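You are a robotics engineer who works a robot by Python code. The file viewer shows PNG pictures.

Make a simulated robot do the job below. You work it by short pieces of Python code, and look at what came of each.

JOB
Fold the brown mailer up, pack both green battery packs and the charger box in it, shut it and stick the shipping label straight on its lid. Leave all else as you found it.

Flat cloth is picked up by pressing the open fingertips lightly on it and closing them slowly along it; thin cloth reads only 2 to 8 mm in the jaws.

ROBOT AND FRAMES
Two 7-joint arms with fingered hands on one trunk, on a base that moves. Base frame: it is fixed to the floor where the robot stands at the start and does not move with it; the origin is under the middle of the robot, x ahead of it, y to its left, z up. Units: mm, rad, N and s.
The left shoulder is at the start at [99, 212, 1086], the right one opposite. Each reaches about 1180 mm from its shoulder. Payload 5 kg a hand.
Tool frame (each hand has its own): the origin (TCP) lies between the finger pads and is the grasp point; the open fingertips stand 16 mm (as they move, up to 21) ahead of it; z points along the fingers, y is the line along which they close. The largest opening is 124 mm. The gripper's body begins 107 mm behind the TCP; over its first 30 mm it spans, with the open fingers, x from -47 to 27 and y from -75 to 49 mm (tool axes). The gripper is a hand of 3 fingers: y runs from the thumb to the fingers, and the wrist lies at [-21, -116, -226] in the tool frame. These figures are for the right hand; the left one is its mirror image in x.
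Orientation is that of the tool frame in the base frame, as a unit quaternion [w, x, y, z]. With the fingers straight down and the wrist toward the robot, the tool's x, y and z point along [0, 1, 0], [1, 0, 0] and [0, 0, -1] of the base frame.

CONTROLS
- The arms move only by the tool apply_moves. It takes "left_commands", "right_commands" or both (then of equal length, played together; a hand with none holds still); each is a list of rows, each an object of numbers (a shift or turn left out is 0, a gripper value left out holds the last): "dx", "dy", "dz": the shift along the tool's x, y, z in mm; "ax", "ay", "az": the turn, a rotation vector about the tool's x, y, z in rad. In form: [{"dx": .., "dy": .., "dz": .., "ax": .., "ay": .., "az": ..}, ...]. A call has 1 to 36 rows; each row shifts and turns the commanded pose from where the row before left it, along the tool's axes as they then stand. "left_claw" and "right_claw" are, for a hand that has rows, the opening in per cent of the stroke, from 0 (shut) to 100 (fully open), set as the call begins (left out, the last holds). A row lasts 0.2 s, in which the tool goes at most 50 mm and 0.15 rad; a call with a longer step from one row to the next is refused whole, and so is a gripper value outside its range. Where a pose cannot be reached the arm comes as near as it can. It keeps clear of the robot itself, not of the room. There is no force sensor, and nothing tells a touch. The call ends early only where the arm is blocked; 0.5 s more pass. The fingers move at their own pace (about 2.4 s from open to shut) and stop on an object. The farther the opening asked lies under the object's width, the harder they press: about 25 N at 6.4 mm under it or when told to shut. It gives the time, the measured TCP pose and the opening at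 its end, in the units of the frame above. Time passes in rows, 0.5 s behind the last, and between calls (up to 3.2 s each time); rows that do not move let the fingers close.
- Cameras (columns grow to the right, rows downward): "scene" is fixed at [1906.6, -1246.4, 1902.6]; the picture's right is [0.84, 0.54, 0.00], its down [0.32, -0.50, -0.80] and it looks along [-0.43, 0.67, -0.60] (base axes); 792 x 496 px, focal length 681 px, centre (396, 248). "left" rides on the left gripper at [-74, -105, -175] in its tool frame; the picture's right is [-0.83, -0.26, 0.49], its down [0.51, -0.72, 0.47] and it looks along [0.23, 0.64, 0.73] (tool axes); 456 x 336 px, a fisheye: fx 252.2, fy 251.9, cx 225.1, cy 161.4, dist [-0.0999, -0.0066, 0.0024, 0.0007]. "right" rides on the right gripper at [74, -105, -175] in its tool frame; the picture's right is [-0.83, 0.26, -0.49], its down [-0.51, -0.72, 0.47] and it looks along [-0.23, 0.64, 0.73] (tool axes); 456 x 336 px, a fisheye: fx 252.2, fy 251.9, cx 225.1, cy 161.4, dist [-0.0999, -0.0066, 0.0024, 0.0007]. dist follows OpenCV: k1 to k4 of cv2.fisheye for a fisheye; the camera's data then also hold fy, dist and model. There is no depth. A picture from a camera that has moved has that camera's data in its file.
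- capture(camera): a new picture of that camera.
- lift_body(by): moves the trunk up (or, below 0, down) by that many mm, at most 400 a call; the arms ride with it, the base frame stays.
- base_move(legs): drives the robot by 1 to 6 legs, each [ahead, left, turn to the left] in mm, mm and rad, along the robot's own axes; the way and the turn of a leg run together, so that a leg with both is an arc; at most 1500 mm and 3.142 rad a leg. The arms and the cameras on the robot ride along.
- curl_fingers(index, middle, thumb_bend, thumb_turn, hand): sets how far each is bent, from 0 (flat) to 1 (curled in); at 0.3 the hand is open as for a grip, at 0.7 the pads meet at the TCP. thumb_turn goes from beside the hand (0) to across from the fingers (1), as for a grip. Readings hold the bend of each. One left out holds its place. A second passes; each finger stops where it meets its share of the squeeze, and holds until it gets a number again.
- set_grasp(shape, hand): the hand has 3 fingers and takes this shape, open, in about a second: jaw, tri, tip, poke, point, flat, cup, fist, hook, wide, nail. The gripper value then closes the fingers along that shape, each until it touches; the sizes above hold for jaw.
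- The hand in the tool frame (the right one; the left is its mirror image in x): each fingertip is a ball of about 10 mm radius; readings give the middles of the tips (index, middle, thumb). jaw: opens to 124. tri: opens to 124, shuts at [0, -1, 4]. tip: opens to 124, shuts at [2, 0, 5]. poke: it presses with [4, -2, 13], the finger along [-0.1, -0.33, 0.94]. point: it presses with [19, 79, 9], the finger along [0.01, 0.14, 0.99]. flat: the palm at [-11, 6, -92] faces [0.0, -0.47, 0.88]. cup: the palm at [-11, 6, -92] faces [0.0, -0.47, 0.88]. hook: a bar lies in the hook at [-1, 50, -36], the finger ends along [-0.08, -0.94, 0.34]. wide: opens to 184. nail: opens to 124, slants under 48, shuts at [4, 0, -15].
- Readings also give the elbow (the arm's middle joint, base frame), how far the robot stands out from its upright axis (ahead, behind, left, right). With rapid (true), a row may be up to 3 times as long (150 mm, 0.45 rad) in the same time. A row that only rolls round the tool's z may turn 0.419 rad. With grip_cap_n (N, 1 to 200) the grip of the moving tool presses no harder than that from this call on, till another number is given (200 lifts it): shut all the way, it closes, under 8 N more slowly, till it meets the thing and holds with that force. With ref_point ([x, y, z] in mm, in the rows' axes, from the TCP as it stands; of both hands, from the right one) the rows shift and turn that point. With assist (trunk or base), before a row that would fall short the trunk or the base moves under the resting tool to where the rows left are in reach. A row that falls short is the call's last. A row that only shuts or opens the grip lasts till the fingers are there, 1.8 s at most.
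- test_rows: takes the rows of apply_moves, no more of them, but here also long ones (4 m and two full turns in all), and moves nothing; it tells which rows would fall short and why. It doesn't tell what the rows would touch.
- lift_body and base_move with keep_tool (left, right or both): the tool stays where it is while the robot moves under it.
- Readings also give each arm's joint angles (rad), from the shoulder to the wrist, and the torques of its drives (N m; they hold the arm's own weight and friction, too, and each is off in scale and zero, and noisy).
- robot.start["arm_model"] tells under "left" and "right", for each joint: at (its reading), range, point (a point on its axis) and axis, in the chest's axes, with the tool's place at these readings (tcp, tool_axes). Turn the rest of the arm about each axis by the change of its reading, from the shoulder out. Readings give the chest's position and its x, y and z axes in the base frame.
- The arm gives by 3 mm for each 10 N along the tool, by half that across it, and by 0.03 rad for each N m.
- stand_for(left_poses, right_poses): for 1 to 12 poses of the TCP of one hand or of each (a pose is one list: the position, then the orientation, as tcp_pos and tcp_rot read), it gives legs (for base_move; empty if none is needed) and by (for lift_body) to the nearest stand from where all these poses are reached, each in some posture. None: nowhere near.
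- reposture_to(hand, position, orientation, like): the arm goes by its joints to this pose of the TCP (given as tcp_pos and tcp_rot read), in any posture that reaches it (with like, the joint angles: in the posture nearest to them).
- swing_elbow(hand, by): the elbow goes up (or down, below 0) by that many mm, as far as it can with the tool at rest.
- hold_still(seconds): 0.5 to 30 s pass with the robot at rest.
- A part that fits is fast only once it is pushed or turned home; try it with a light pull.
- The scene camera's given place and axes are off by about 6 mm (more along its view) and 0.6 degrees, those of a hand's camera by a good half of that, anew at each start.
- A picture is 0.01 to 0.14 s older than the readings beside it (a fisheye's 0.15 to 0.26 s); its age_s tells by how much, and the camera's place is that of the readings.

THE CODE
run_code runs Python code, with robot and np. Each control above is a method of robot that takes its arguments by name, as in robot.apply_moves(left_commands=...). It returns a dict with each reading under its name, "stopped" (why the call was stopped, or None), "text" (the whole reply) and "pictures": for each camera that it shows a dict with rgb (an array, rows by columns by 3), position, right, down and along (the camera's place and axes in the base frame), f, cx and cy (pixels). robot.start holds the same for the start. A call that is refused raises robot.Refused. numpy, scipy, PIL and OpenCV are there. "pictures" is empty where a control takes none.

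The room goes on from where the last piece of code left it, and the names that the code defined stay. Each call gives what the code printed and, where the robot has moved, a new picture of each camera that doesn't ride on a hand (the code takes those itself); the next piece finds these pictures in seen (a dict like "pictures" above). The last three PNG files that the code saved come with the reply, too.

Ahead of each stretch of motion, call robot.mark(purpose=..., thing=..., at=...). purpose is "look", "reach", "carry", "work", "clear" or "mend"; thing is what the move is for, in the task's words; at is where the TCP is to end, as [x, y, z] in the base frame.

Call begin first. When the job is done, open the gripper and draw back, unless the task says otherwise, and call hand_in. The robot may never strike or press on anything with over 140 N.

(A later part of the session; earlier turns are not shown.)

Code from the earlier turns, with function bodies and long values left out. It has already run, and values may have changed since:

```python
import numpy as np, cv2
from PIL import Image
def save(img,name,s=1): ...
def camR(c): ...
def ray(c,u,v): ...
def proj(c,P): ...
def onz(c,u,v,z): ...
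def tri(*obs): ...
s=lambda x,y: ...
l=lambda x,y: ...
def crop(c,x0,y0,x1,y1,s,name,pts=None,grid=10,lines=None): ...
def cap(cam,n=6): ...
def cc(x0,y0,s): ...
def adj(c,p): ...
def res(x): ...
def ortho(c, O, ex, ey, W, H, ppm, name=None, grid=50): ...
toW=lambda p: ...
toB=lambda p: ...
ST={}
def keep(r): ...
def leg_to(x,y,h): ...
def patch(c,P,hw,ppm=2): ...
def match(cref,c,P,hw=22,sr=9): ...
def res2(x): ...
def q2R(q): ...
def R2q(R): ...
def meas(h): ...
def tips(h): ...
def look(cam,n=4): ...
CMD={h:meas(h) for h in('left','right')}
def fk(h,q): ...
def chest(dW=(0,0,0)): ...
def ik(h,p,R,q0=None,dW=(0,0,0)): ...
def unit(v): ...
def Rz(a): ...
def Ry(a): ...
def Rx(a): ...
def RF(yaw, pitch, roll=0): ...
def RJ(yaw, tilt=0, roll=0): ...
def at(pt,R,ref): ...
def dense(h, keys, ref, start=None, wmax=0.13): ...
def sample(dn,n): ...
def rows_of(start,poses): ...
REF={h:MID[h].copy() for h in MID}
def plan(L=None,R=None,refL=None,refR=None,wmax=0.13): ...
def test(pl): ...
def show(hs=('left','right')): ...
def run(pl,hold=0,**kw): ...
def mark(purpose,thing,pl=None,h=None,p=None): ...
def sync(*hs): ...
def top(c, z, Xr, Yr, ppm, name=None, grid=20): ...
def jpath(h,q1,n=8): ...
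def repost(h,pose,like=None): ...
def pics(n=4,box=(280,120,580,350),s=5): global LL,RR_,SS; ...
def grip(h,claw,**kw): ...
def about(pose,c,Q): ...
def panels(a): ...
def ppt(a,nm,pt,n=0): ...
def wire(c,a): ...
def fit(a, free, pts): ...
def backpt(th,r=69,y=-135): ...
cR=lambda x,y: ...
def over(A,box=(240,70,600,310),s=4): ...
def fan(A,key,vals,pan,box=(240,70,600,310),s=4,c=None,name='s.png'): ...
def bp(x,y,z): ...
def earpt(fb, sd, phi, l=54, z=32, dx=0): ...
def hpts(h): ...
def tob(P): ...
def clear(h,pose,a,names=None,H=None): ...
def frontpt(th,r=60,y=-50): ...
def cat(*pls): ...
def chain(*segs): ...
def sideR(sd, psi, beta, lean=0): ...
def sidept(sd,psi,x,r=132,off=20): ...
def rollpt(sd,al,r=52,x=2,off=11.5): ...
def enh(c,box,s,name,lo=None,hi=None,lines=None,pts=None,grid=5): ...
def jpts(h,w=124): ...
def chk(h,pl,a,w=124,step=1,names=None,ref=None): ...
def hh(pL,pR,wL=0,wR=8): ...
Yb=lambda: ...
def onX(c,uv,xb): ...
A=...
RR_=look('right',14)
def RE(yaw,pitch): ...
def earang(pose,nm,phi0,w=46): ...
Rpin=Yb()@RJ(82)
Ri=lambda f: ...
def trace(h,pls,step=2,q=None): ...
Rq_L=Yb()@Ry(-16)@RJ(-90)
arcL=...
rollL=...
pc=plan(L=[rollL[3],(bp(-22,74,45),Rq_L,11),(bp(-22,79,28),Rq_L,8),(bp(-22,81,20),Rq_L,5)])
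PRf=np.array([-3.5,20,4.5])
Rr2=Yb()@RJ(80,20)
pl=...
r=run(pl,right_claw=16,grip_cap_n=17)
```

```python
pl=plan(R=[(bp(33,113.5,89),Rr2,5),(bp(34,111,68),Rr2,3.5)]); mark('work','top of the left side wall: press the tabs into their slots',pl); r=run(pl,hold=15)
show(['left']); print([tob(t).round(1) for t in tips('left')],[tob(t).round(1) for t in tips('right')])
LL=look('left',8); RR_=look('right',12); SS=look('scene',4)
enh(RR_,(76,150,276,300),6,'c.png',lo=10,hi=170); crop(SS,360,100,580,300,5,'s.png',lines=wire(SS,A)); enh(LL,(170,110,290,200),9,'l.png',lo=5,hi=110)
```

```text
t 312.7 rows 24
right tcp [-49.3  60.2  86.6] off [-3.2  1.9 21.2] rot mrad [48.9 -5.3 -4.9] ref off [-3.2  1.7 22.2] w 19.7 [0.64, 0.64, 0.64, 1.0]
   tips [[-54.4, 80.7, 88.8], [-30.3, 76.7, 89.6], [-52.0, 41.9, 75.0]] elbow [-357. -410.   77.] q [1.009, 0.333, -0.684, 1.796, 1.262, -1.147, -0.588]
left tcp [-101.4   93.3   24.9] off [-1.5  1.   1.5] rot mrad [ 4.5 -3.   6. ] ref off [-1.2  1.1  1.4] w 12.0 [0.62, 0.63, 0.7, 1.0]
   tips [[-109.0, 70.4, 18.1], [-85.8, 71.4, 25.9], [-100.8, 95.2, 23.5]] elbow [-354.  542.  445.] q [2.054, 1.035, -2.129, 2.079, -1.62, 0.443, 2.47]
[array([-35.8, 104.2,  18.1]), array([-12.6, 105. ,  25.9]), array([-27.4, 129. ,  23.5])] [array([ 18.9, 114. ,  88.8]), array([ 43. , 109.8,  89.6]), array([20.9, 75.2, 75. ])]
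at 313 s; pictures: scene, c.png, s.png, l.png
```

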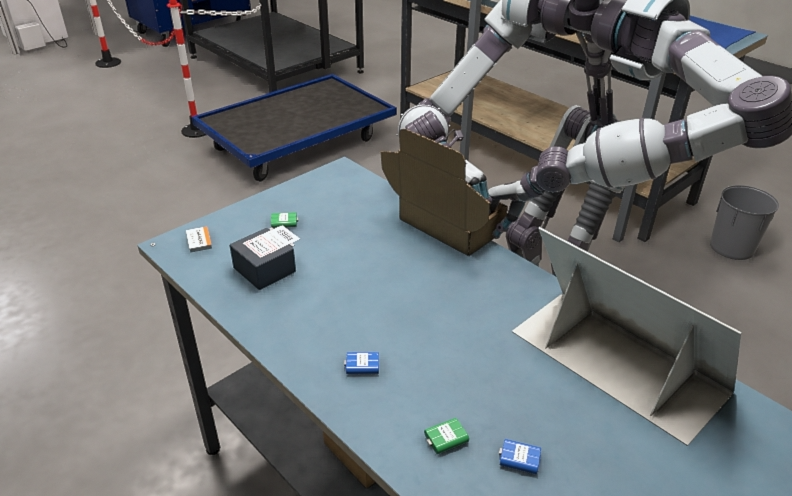

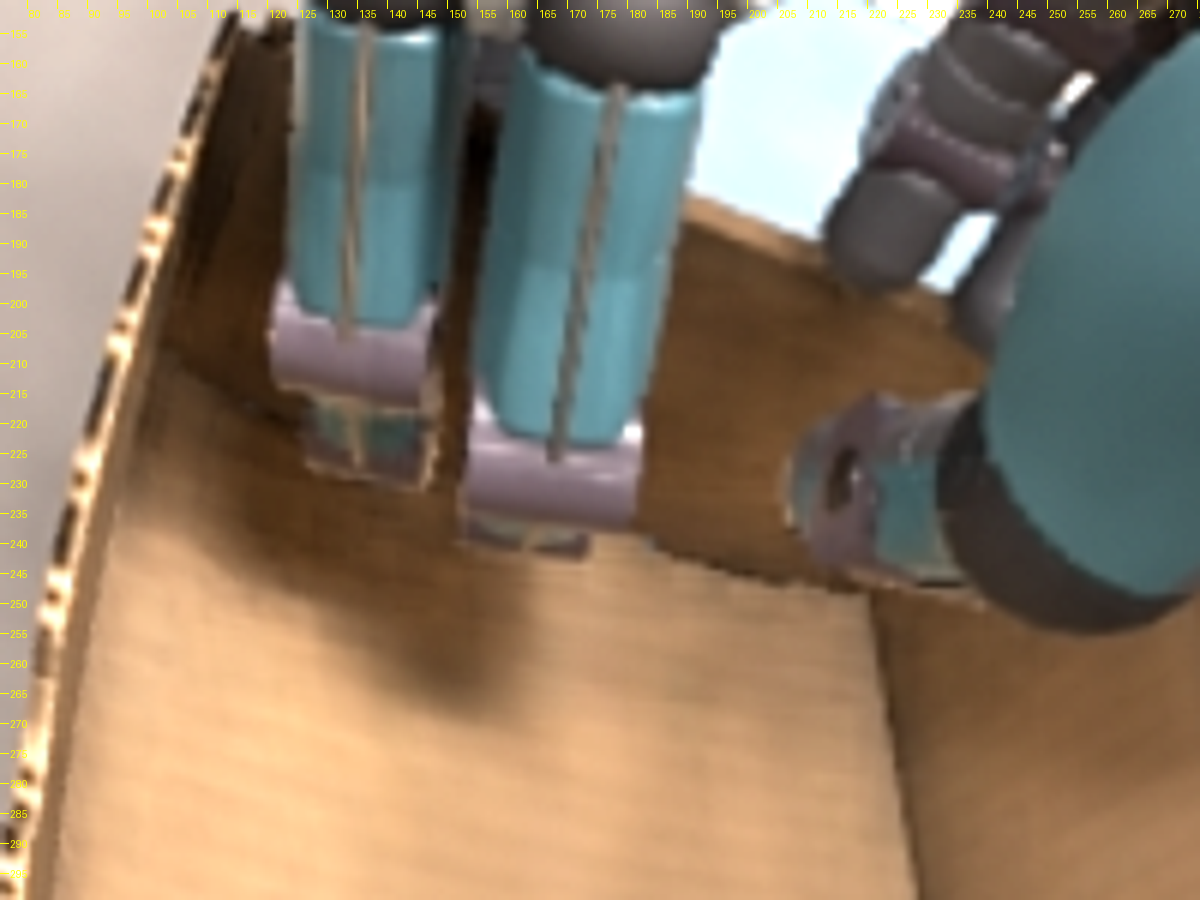

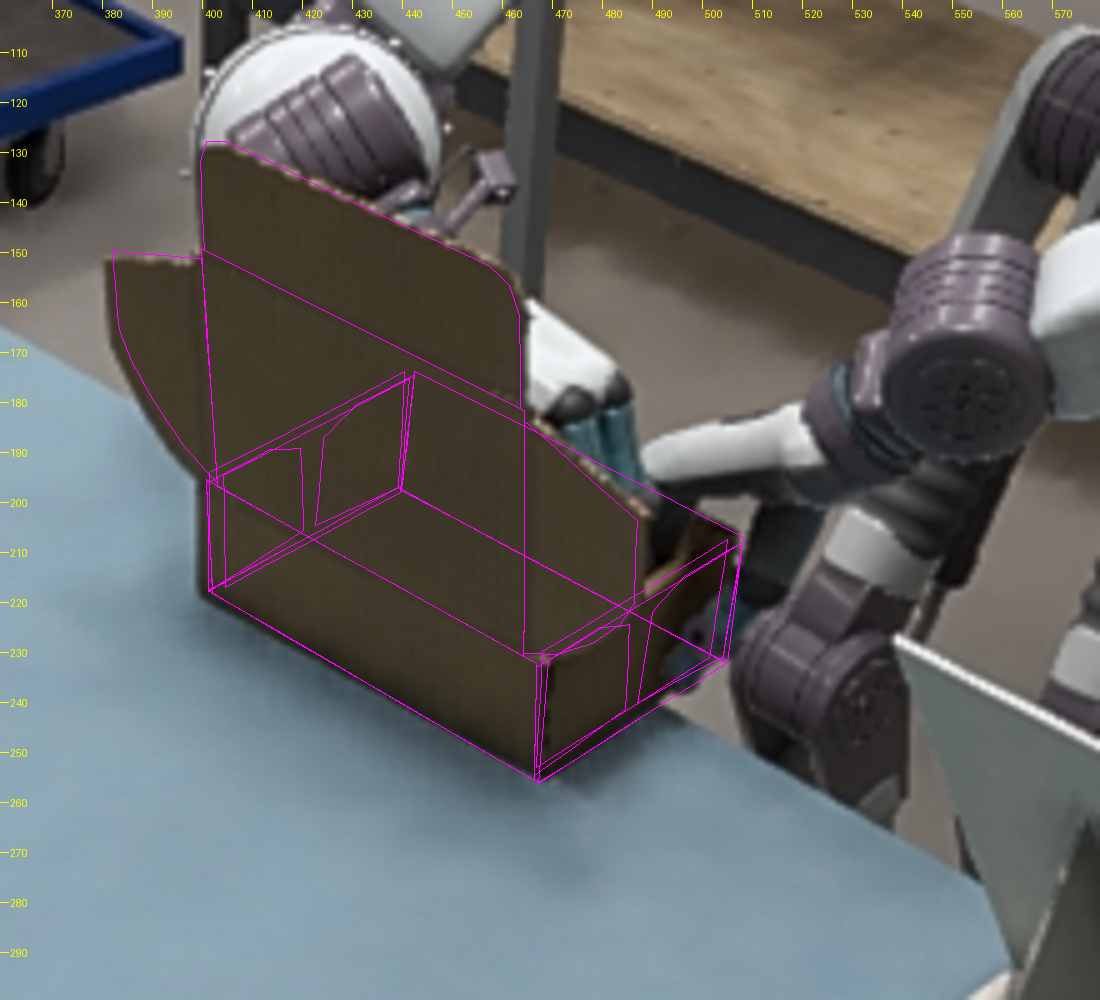

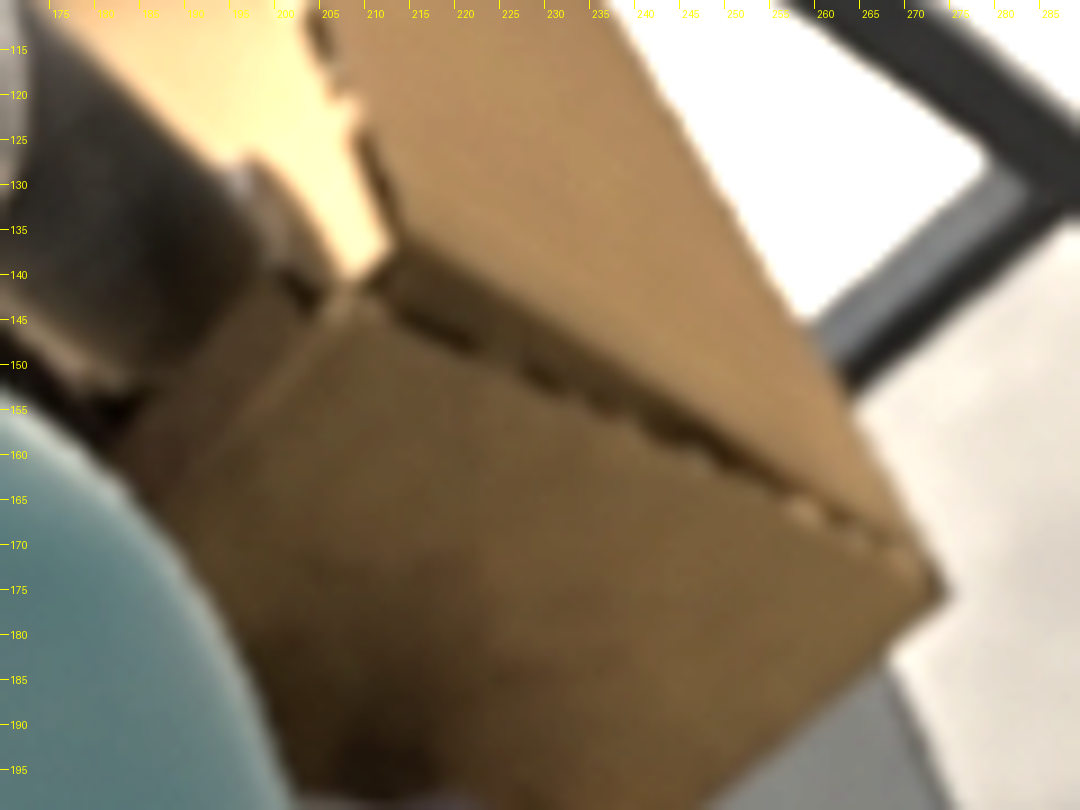

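```python
mark('work','left side wall of the mailer: check that its tabs hold',p=CMD['left'][0]); r=keep(robot.apply_moves(left_commands=[dict(dx=0)]*6,left_claw=28)); keep(robot.hold_still(seconds=2))
pl=plan(R=[(bp(33,113,87),Rr2,2.4),(bp(33,113,100),Rr2,5)]); mark('clear','top of the left side wall',pl); r=run(pl)
show(['left']); print([tob(t).round(1) for t in tips('left')],[tob(t).round(1) for t in tips('right')])
LL=look('left',8); RR_=look('right',12); SS=look('scene',4)
enh(RR_,(76,150,276,300),6,'c.png',lo=10,hi=170); over(A)
```

```text
t 320.7 rows 11
right tcp [-49.4  60.6  98.5] off [-2.3  0.3  1.1] rot mrad [0.9 1.8 1.3] ref off [-2.3  0.3  1.1] w 19.2 [0.64, 0.63, 0.64, 1.0]
   tips [[-53.7, 81.3, 100.6], [-31.2, 78.4, 100.8], [-52.1, 41.7, 87.8]] elbow [-345. -411.   84.] q [1.044, 0.332, -0.698, 1.815, 1.234, -1.19, -0.534]
left tcp [-96.5  93.5  24.6] off [3.4 1.2 1.2] rot mrad [-0.2 -2.2  8.1] ref off [3.7 1.3 1.3] w 36.2 [0.59, 0.59, 0.59, 1.0]
   tips [[-102.4, 66.9, 17.3], [-80.3, 66.1, 25.1], [-95.9, 120.6, 20.7]] elbow [-354.  545.  441.] q [2.054, 1.037, -2.126, 2.075, -1.609, 0.445, 2.459]
[array([-29.2, 100.7,  17.3]), array([-7.1, 99.6, 25.1]), array([-22.2, 154.3,  20.7])] [array([ 19.6, 114.6, 100.6]), array([ 42.1, 111.6, 100.8]), array([20.9, 75. , 87.8])]
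at 321 s; pictures: scene, c.png, s.png, l.png
```

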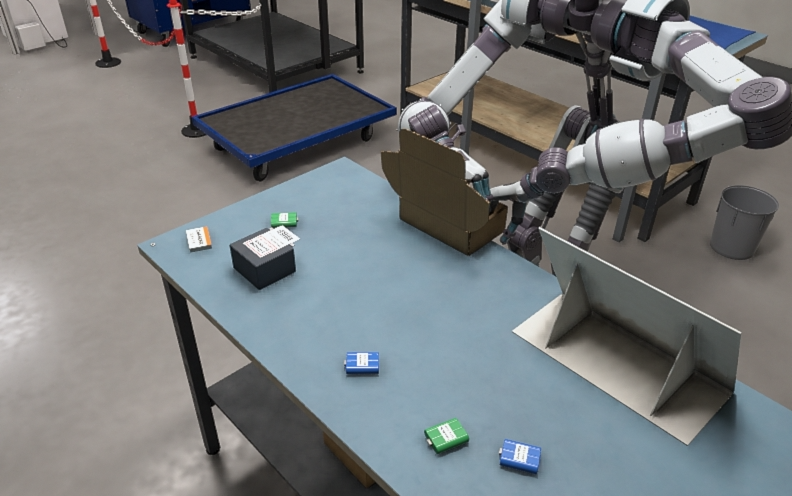

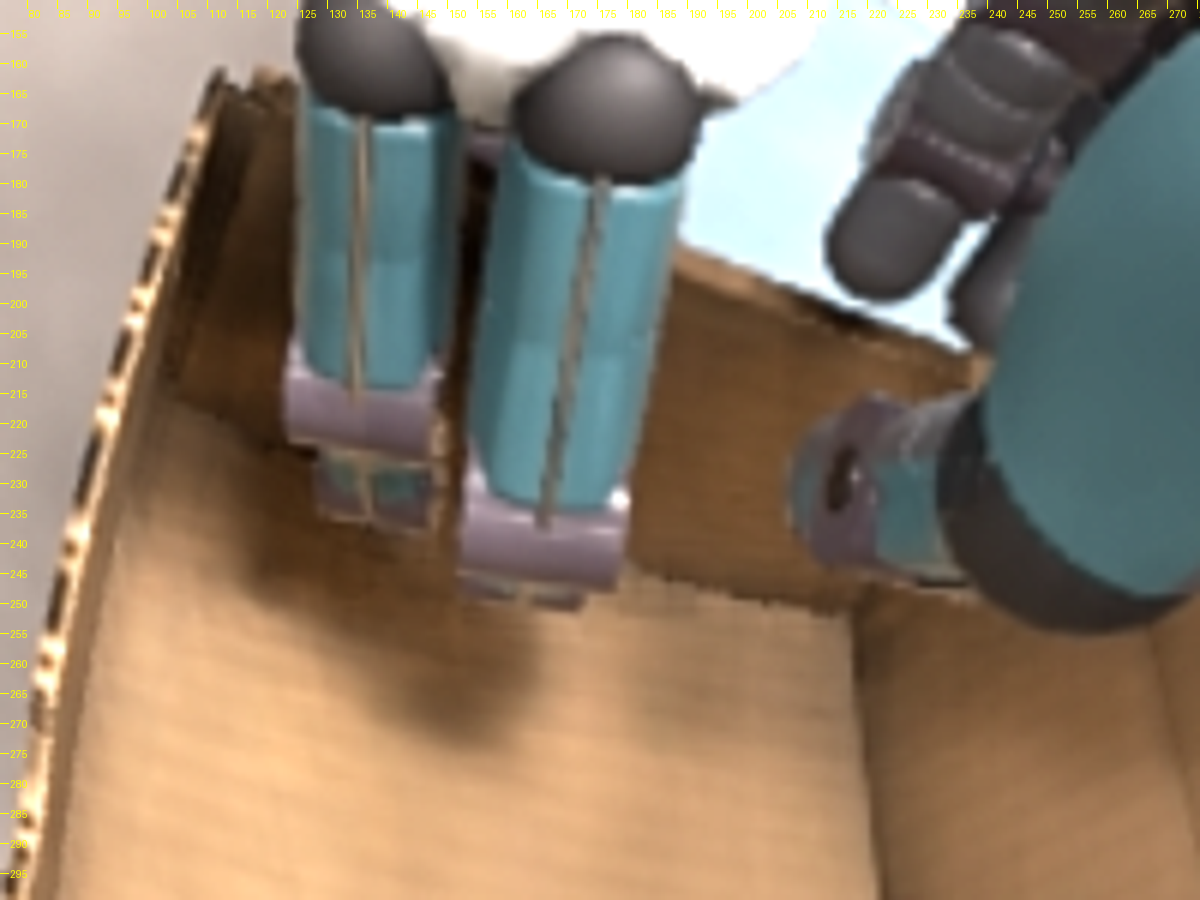

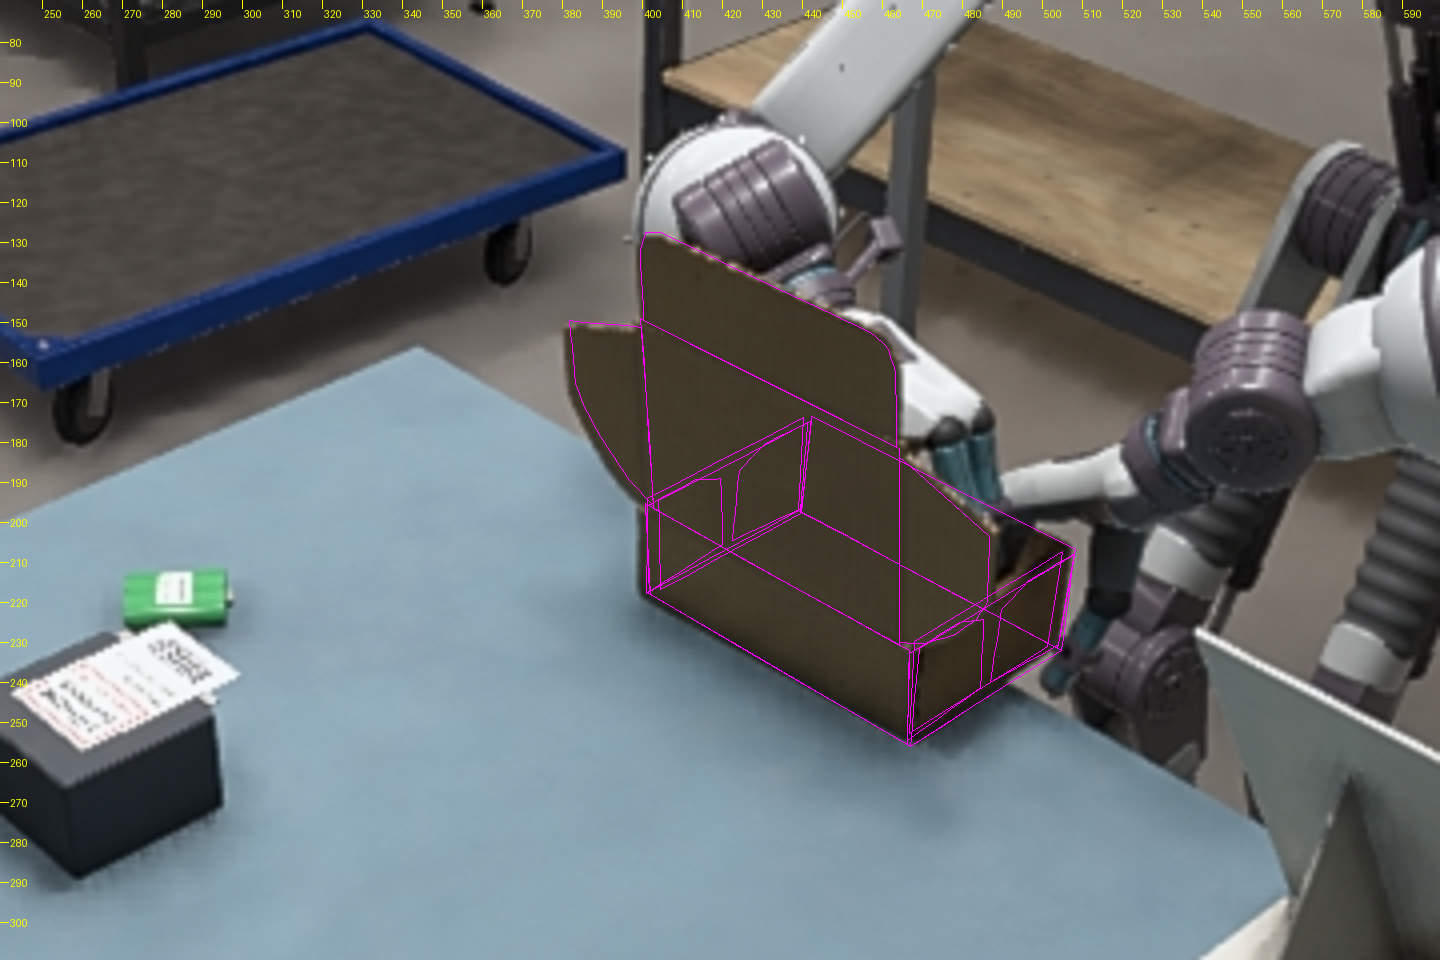

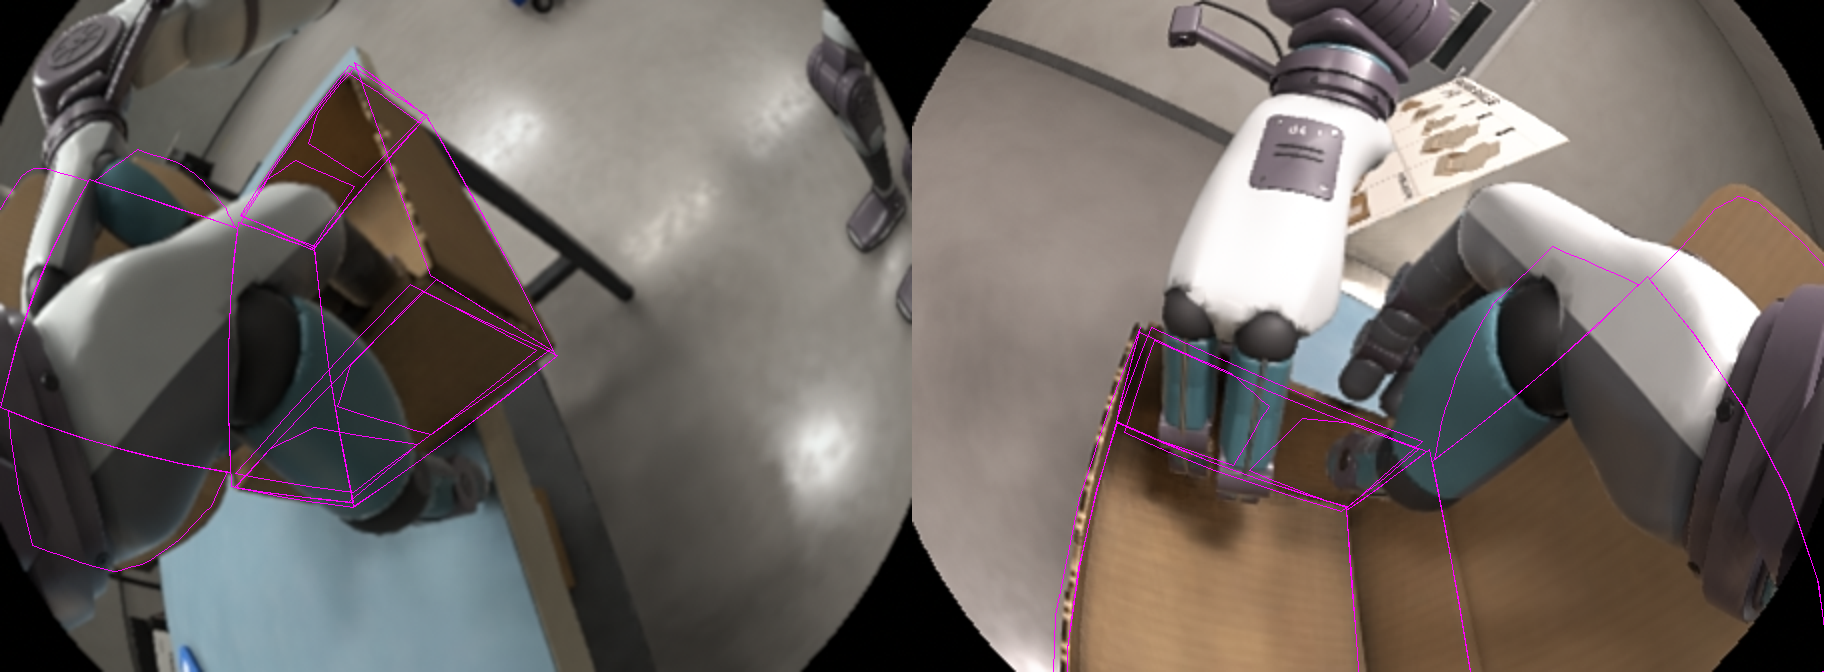

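```python
import inspect
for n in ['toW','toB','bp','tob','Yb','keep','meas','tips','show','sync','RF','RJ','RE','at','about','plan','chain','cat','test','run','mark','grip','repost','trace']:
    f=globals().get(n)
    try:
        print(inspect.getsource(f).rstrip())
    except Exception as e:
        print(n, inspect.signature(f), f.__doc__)
pics(); save(SS['rgb'],'full.png',2)
```

```text
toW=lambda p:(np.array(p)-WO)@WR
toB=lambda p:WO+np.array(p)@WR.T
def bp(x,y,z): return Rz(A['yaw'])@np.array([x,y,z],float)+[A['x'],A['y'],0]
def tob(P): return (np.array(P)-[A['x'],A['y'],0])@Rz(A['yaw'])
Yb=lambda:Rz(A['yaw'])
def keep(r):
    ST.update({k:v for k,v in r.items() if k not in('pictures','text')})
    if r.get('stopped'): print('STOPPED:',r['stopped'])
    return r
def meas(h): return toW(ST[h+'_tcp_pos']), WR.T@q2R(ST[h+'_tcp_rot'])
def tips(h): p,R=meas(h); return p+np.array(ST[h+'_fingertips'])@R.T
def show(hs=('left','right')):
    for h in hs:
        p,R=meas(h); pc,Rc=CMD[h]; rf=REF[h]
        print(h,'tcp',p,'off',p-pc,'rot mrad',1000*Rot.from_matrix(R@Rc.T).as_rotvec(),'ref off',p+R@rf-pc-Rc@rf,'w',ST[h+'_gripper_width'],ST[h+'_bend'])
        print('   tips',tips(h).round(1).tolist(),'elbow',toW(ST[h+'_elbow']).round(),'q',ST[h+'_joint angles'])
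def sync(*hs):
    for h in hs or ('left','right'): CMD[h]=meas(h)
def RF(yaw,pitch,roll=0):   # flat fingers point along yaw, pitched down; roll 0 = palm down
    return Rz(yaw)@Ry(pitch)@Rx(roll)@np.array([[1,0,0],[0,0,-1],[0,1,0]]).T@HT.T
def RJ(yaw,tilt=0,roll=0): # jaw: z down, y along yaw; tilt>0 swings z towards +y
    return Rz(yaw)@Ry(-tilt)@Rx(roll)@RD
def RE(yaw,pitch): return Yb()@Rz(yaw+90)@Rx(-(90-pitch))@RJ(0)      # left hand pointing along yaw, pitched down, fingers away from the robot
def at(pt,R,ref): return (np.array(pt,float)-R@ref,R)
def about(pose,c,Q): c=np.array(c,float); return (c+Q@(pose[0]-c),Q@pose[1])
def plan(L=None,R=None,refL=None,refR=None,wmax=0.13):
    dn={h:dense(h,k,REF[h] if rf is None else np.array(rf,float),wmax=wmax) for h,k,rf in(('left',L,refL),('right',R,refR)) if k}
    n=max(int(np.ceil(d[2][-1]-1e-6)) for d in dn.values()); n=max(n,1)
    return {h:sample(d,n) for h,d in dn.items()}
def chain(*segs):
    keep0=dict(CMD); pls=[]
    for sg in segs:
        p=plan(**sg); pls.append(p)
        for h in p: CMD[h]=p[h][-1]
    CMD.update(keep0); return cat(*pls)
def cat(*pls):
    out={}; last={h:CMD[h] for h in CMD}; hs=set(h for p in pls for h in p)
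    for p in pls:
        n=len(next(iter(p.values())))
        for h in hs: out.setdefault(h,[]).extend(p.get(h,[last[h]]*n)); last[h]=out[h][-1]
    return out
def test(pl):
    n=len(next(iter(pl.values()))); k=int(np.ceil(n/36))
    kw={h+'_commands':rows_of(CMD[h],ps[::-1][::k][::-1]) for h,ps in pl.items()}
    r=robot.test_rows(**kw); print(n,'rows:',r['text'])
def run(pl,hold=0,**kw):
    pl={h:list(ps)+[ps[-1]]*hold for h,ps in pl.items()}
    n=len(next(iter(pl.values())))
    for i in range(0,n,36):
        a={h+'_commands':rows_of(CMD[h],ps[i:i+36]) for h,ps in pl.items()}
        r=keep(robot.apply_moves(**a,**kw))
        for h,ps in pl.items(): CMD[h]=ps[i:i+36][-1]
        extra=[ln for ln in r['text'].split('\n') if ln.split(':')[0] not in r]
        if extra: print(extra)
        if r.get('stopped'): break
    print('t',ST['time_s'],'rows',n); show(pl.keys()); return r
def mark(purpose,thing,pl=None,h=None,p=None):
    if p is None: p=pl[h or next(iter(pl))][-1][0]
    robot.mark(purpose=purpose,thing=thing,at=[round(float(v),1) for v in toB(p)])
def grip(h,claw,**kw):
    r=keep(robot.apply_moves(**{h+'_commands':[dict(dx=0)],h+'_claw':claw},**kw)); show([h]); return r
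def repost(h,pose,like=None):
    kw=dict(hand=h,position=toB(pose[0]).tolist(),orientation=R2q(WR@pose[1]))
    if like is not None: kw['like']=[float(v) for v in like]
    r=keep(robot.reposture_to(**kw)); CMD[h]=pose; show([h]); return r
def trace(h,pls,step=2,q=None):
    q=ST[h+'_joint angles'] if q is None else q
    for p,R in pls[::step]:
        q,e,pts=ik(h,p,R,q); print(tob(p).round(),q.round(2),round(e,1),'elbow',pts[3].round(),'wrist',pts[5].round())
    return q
at 321 s; pictures: l.png, s.png, full.png
```

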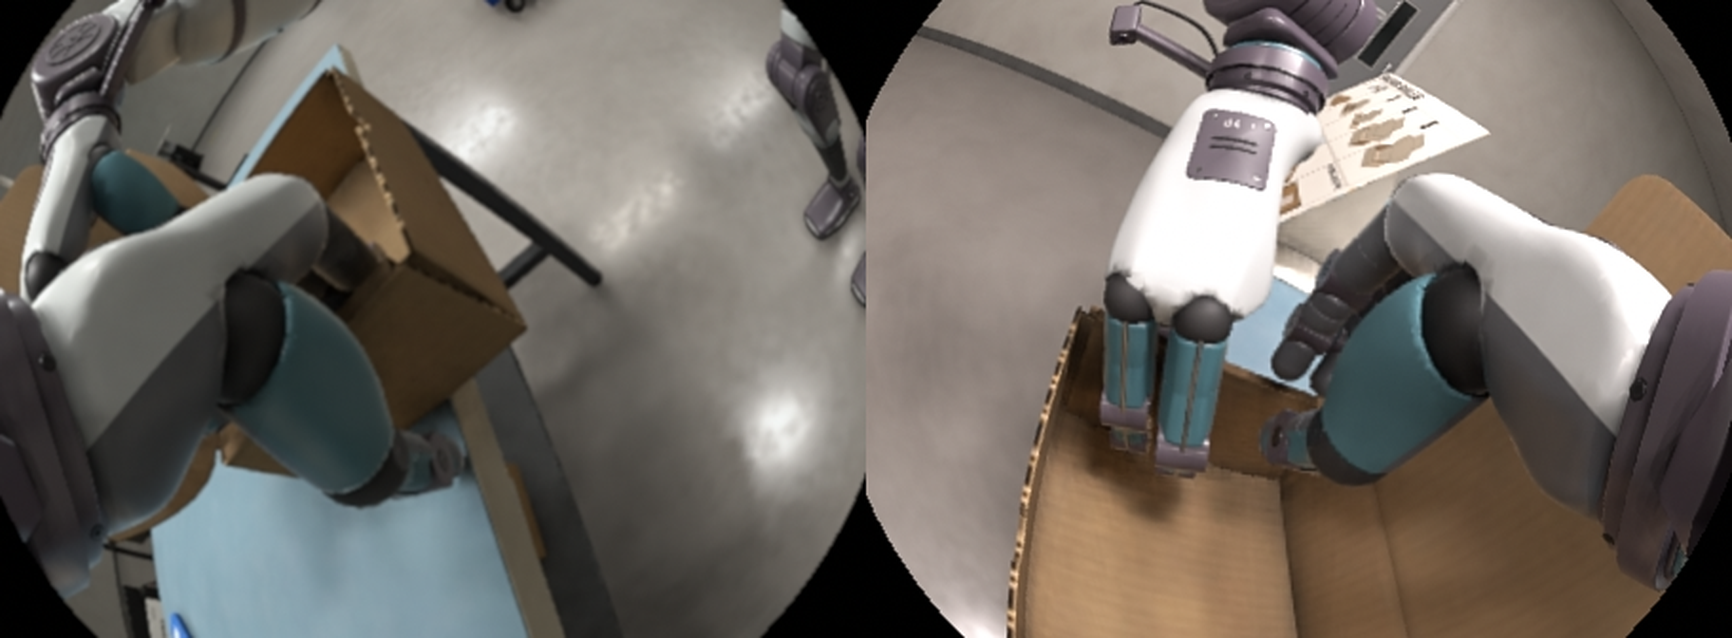

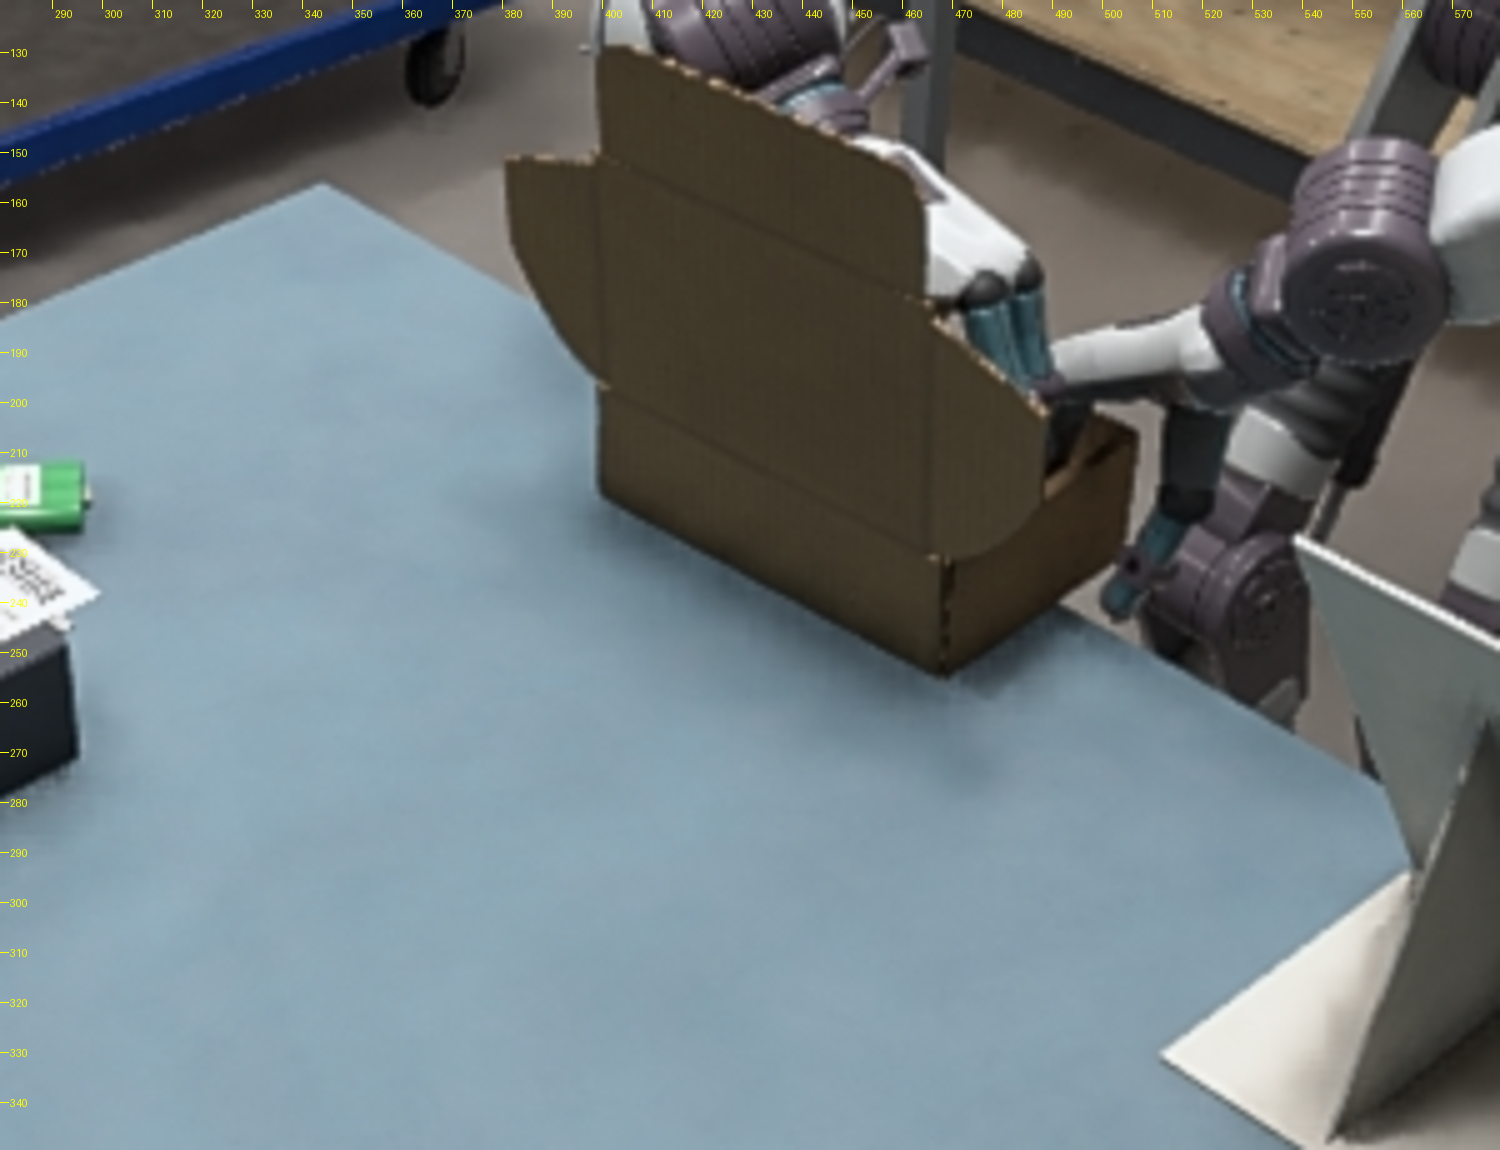

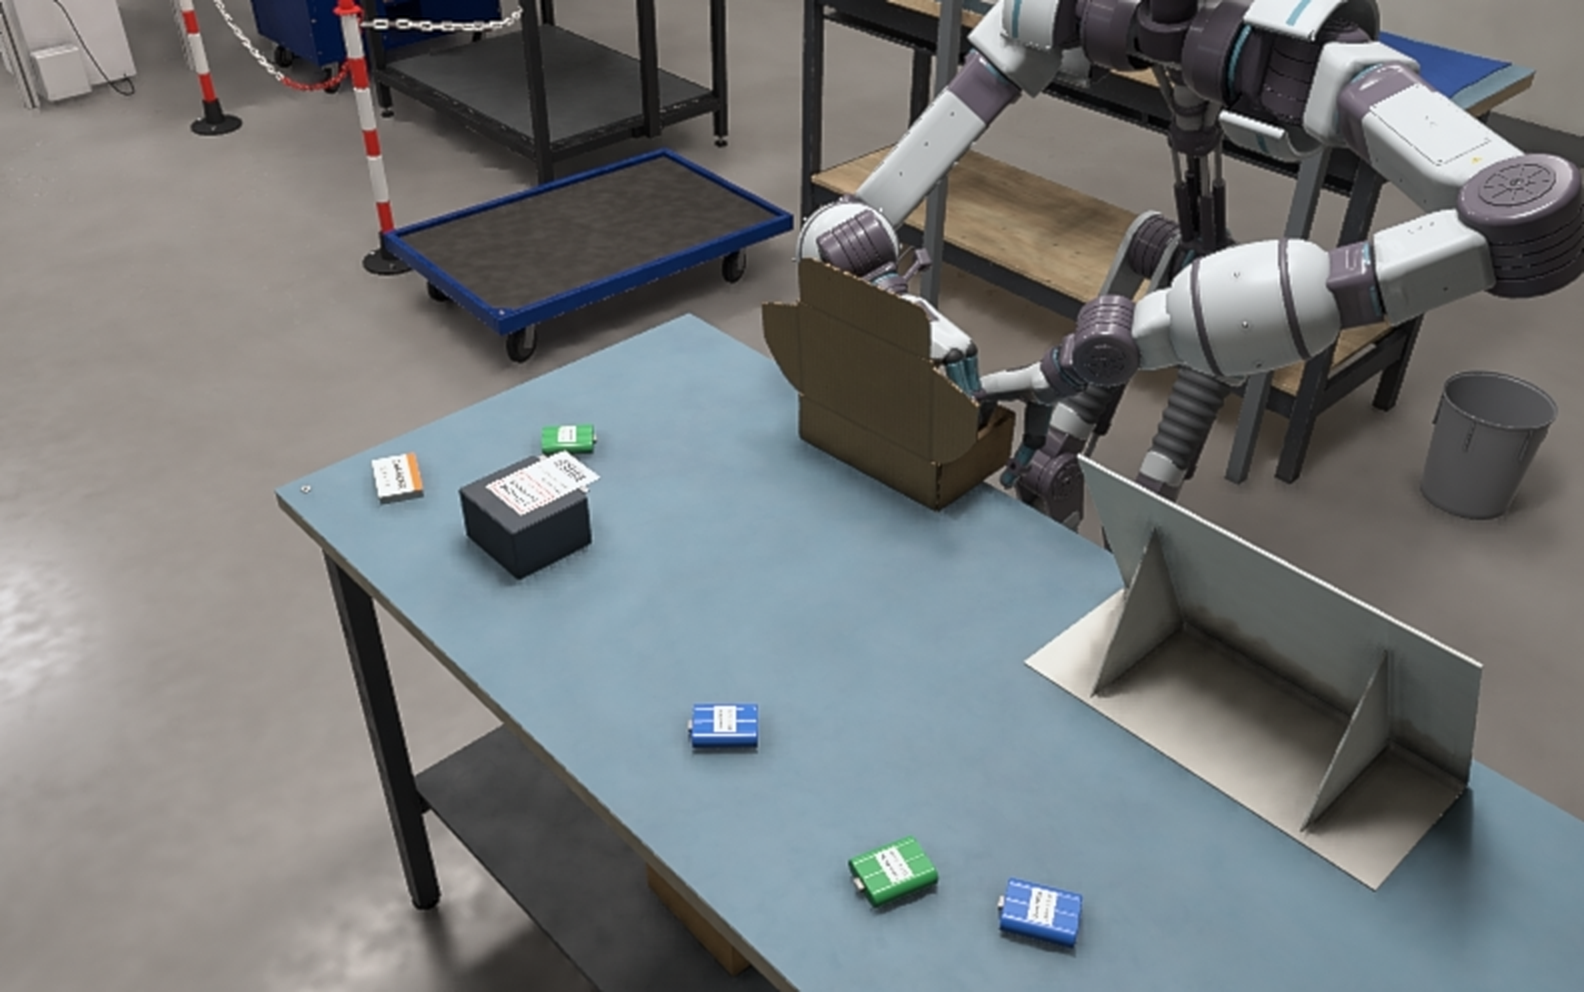

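```python
SS=look('scene',12)
ims=[top(SS,17,(191,311),(-414,-294),4),top(SS,17,(389,509),(371,491),4),top(SS,20,(401,521),(-513,-393),4)]
Image.fromarray(np.hstack([np.array(i) for i in ims])).save('t.png')
crop(SS,175,205,315,300,10,'s.png')
print('start in W',toW([0,0,0]), {k:v for k,v in ST.items() if 'finger' not in k})
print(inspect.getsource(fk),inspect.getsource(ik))
for j in robot.start['arm_model']['left']['joints'] if 'joints' in robot.start['arm_model']['left'] else [robot.start['arm_model']['left']]: print(j)
```

```text
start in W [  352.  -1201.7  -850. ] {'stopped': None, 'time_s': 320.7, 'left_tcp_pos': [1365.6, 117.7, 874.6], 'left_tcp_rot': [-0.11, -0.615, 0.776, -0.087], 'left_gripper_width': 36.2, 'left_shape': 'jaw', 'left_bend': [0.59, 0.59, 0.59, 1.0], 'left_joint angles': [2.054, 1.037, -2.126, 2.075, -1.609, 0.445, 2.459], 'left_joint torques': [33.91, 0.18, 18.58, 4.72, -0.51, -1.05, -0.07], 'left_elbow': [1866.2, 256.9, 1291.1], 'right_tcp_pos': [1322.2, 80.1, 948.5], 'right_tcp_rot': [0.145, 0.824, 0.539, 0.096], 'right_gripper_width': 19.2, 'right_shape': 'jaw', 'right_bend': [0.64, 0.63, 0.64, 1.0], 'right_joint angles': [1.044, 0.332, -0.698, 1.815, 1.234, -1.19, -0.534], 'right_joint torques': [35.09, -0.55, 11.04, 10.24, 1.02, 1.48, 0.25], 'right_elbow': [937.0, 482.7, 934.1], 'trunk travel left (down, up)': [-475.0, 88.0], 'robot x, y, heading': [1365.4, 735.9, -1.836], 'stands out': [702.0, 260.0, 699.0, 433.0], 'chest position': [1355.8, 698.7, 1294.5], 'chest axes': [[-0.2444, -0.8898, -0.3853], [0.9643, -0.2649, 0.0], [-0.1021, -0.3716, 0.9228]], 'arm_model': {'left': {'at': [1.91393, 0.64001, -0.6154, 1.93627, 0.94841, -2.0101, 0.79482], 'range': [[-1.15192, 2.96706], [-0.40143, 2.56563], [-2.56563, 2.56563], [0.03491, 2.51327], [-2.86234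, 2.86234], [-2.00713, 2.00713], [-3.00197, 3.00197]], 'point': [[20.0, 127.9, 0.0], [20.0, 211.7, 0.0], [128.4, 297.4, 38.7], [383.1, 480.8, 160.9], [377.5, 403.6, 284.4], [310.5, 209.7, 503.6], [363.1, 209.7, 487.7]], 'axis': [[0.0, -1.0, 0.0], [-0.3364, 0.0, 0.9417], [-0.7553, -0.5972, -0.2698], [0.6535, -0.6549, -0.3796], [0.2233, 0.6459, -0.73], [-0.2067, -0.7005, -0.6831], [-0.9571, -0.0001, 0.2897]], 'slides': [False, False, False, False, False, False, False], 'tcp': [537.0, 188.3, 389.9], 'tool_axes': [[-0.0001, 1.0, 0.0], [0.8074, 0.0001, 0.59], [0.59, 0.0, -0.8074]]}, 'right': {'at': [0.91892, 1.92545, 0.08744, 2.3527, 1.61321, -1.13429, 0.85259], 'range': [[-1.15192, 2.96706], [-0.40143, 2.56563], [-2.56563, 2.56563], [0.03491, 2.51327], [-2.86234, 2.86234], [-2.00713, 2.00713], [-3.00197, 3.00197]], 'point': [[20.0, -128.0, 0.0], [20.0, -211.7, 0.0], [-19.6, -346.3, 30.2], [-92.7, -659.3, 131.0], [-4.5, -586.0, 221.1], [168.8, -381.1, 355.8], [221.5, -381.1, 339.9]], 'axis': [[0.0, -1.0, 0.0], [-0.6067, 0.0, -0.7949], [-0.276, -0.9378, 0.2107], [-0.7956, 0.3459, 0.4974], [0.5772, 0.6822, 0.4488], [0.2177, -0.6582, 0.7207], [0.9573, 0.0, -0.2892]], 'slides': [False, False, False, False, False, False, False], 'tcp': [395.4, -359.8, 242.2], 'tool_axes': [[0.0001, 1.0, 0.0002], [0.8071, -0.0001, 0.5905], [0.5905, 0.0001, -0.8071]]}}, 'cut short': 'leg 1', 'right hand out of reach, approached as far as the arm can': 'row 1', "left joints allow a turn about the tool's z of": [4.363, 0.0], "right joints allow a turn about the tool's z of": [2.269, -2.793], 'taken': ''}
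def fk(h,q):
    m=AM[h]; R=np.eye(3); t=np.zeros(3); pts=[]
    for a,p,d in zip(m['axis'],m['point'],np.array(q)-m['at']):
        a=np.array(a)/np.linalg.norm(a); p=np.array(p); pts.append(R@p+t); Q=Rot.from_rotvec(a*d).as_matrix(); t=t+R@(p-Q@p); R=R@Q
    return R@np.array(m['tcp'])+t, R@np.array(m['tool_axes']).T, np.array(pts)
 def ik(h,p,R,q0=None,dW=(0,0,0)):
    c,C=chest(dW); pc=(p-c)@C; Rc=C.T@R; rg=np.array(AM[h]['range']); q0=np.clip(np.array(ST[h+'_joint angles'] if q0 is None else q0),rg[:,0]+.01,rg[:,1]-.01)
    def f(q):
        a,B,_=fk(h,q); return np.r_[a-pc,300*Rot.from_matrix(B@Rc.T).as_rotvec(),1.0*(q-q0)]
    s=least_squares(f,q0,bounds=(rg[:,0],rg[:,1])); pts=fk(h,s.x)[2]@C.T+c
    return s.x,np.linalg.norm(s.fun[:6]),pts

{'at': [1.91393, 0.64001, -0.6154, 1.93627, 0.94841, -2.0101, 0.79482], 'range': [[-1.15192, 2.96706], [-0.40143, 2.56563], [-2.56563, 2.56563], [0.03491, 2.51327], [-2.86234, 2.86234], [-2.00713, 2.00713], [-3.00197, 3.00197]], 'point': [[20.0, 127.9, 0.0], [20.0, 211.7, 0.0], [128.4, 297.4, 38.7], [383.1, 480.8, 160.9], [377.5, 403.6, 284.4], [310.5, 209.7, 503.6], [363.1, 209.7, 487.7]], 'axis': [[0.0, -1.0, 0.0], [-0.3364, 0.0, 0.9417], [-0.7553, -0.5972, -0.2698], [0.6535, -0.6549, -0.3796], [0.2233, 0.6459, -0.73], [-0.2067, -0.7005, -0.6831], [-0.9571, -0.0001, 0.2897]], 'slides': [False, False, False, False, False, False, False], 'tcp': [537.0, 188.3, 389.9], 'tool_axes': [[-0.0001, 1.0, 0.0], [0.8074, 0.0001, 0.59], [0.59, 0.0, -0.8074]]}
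at 321 s; pictures: t.png, s.png
```

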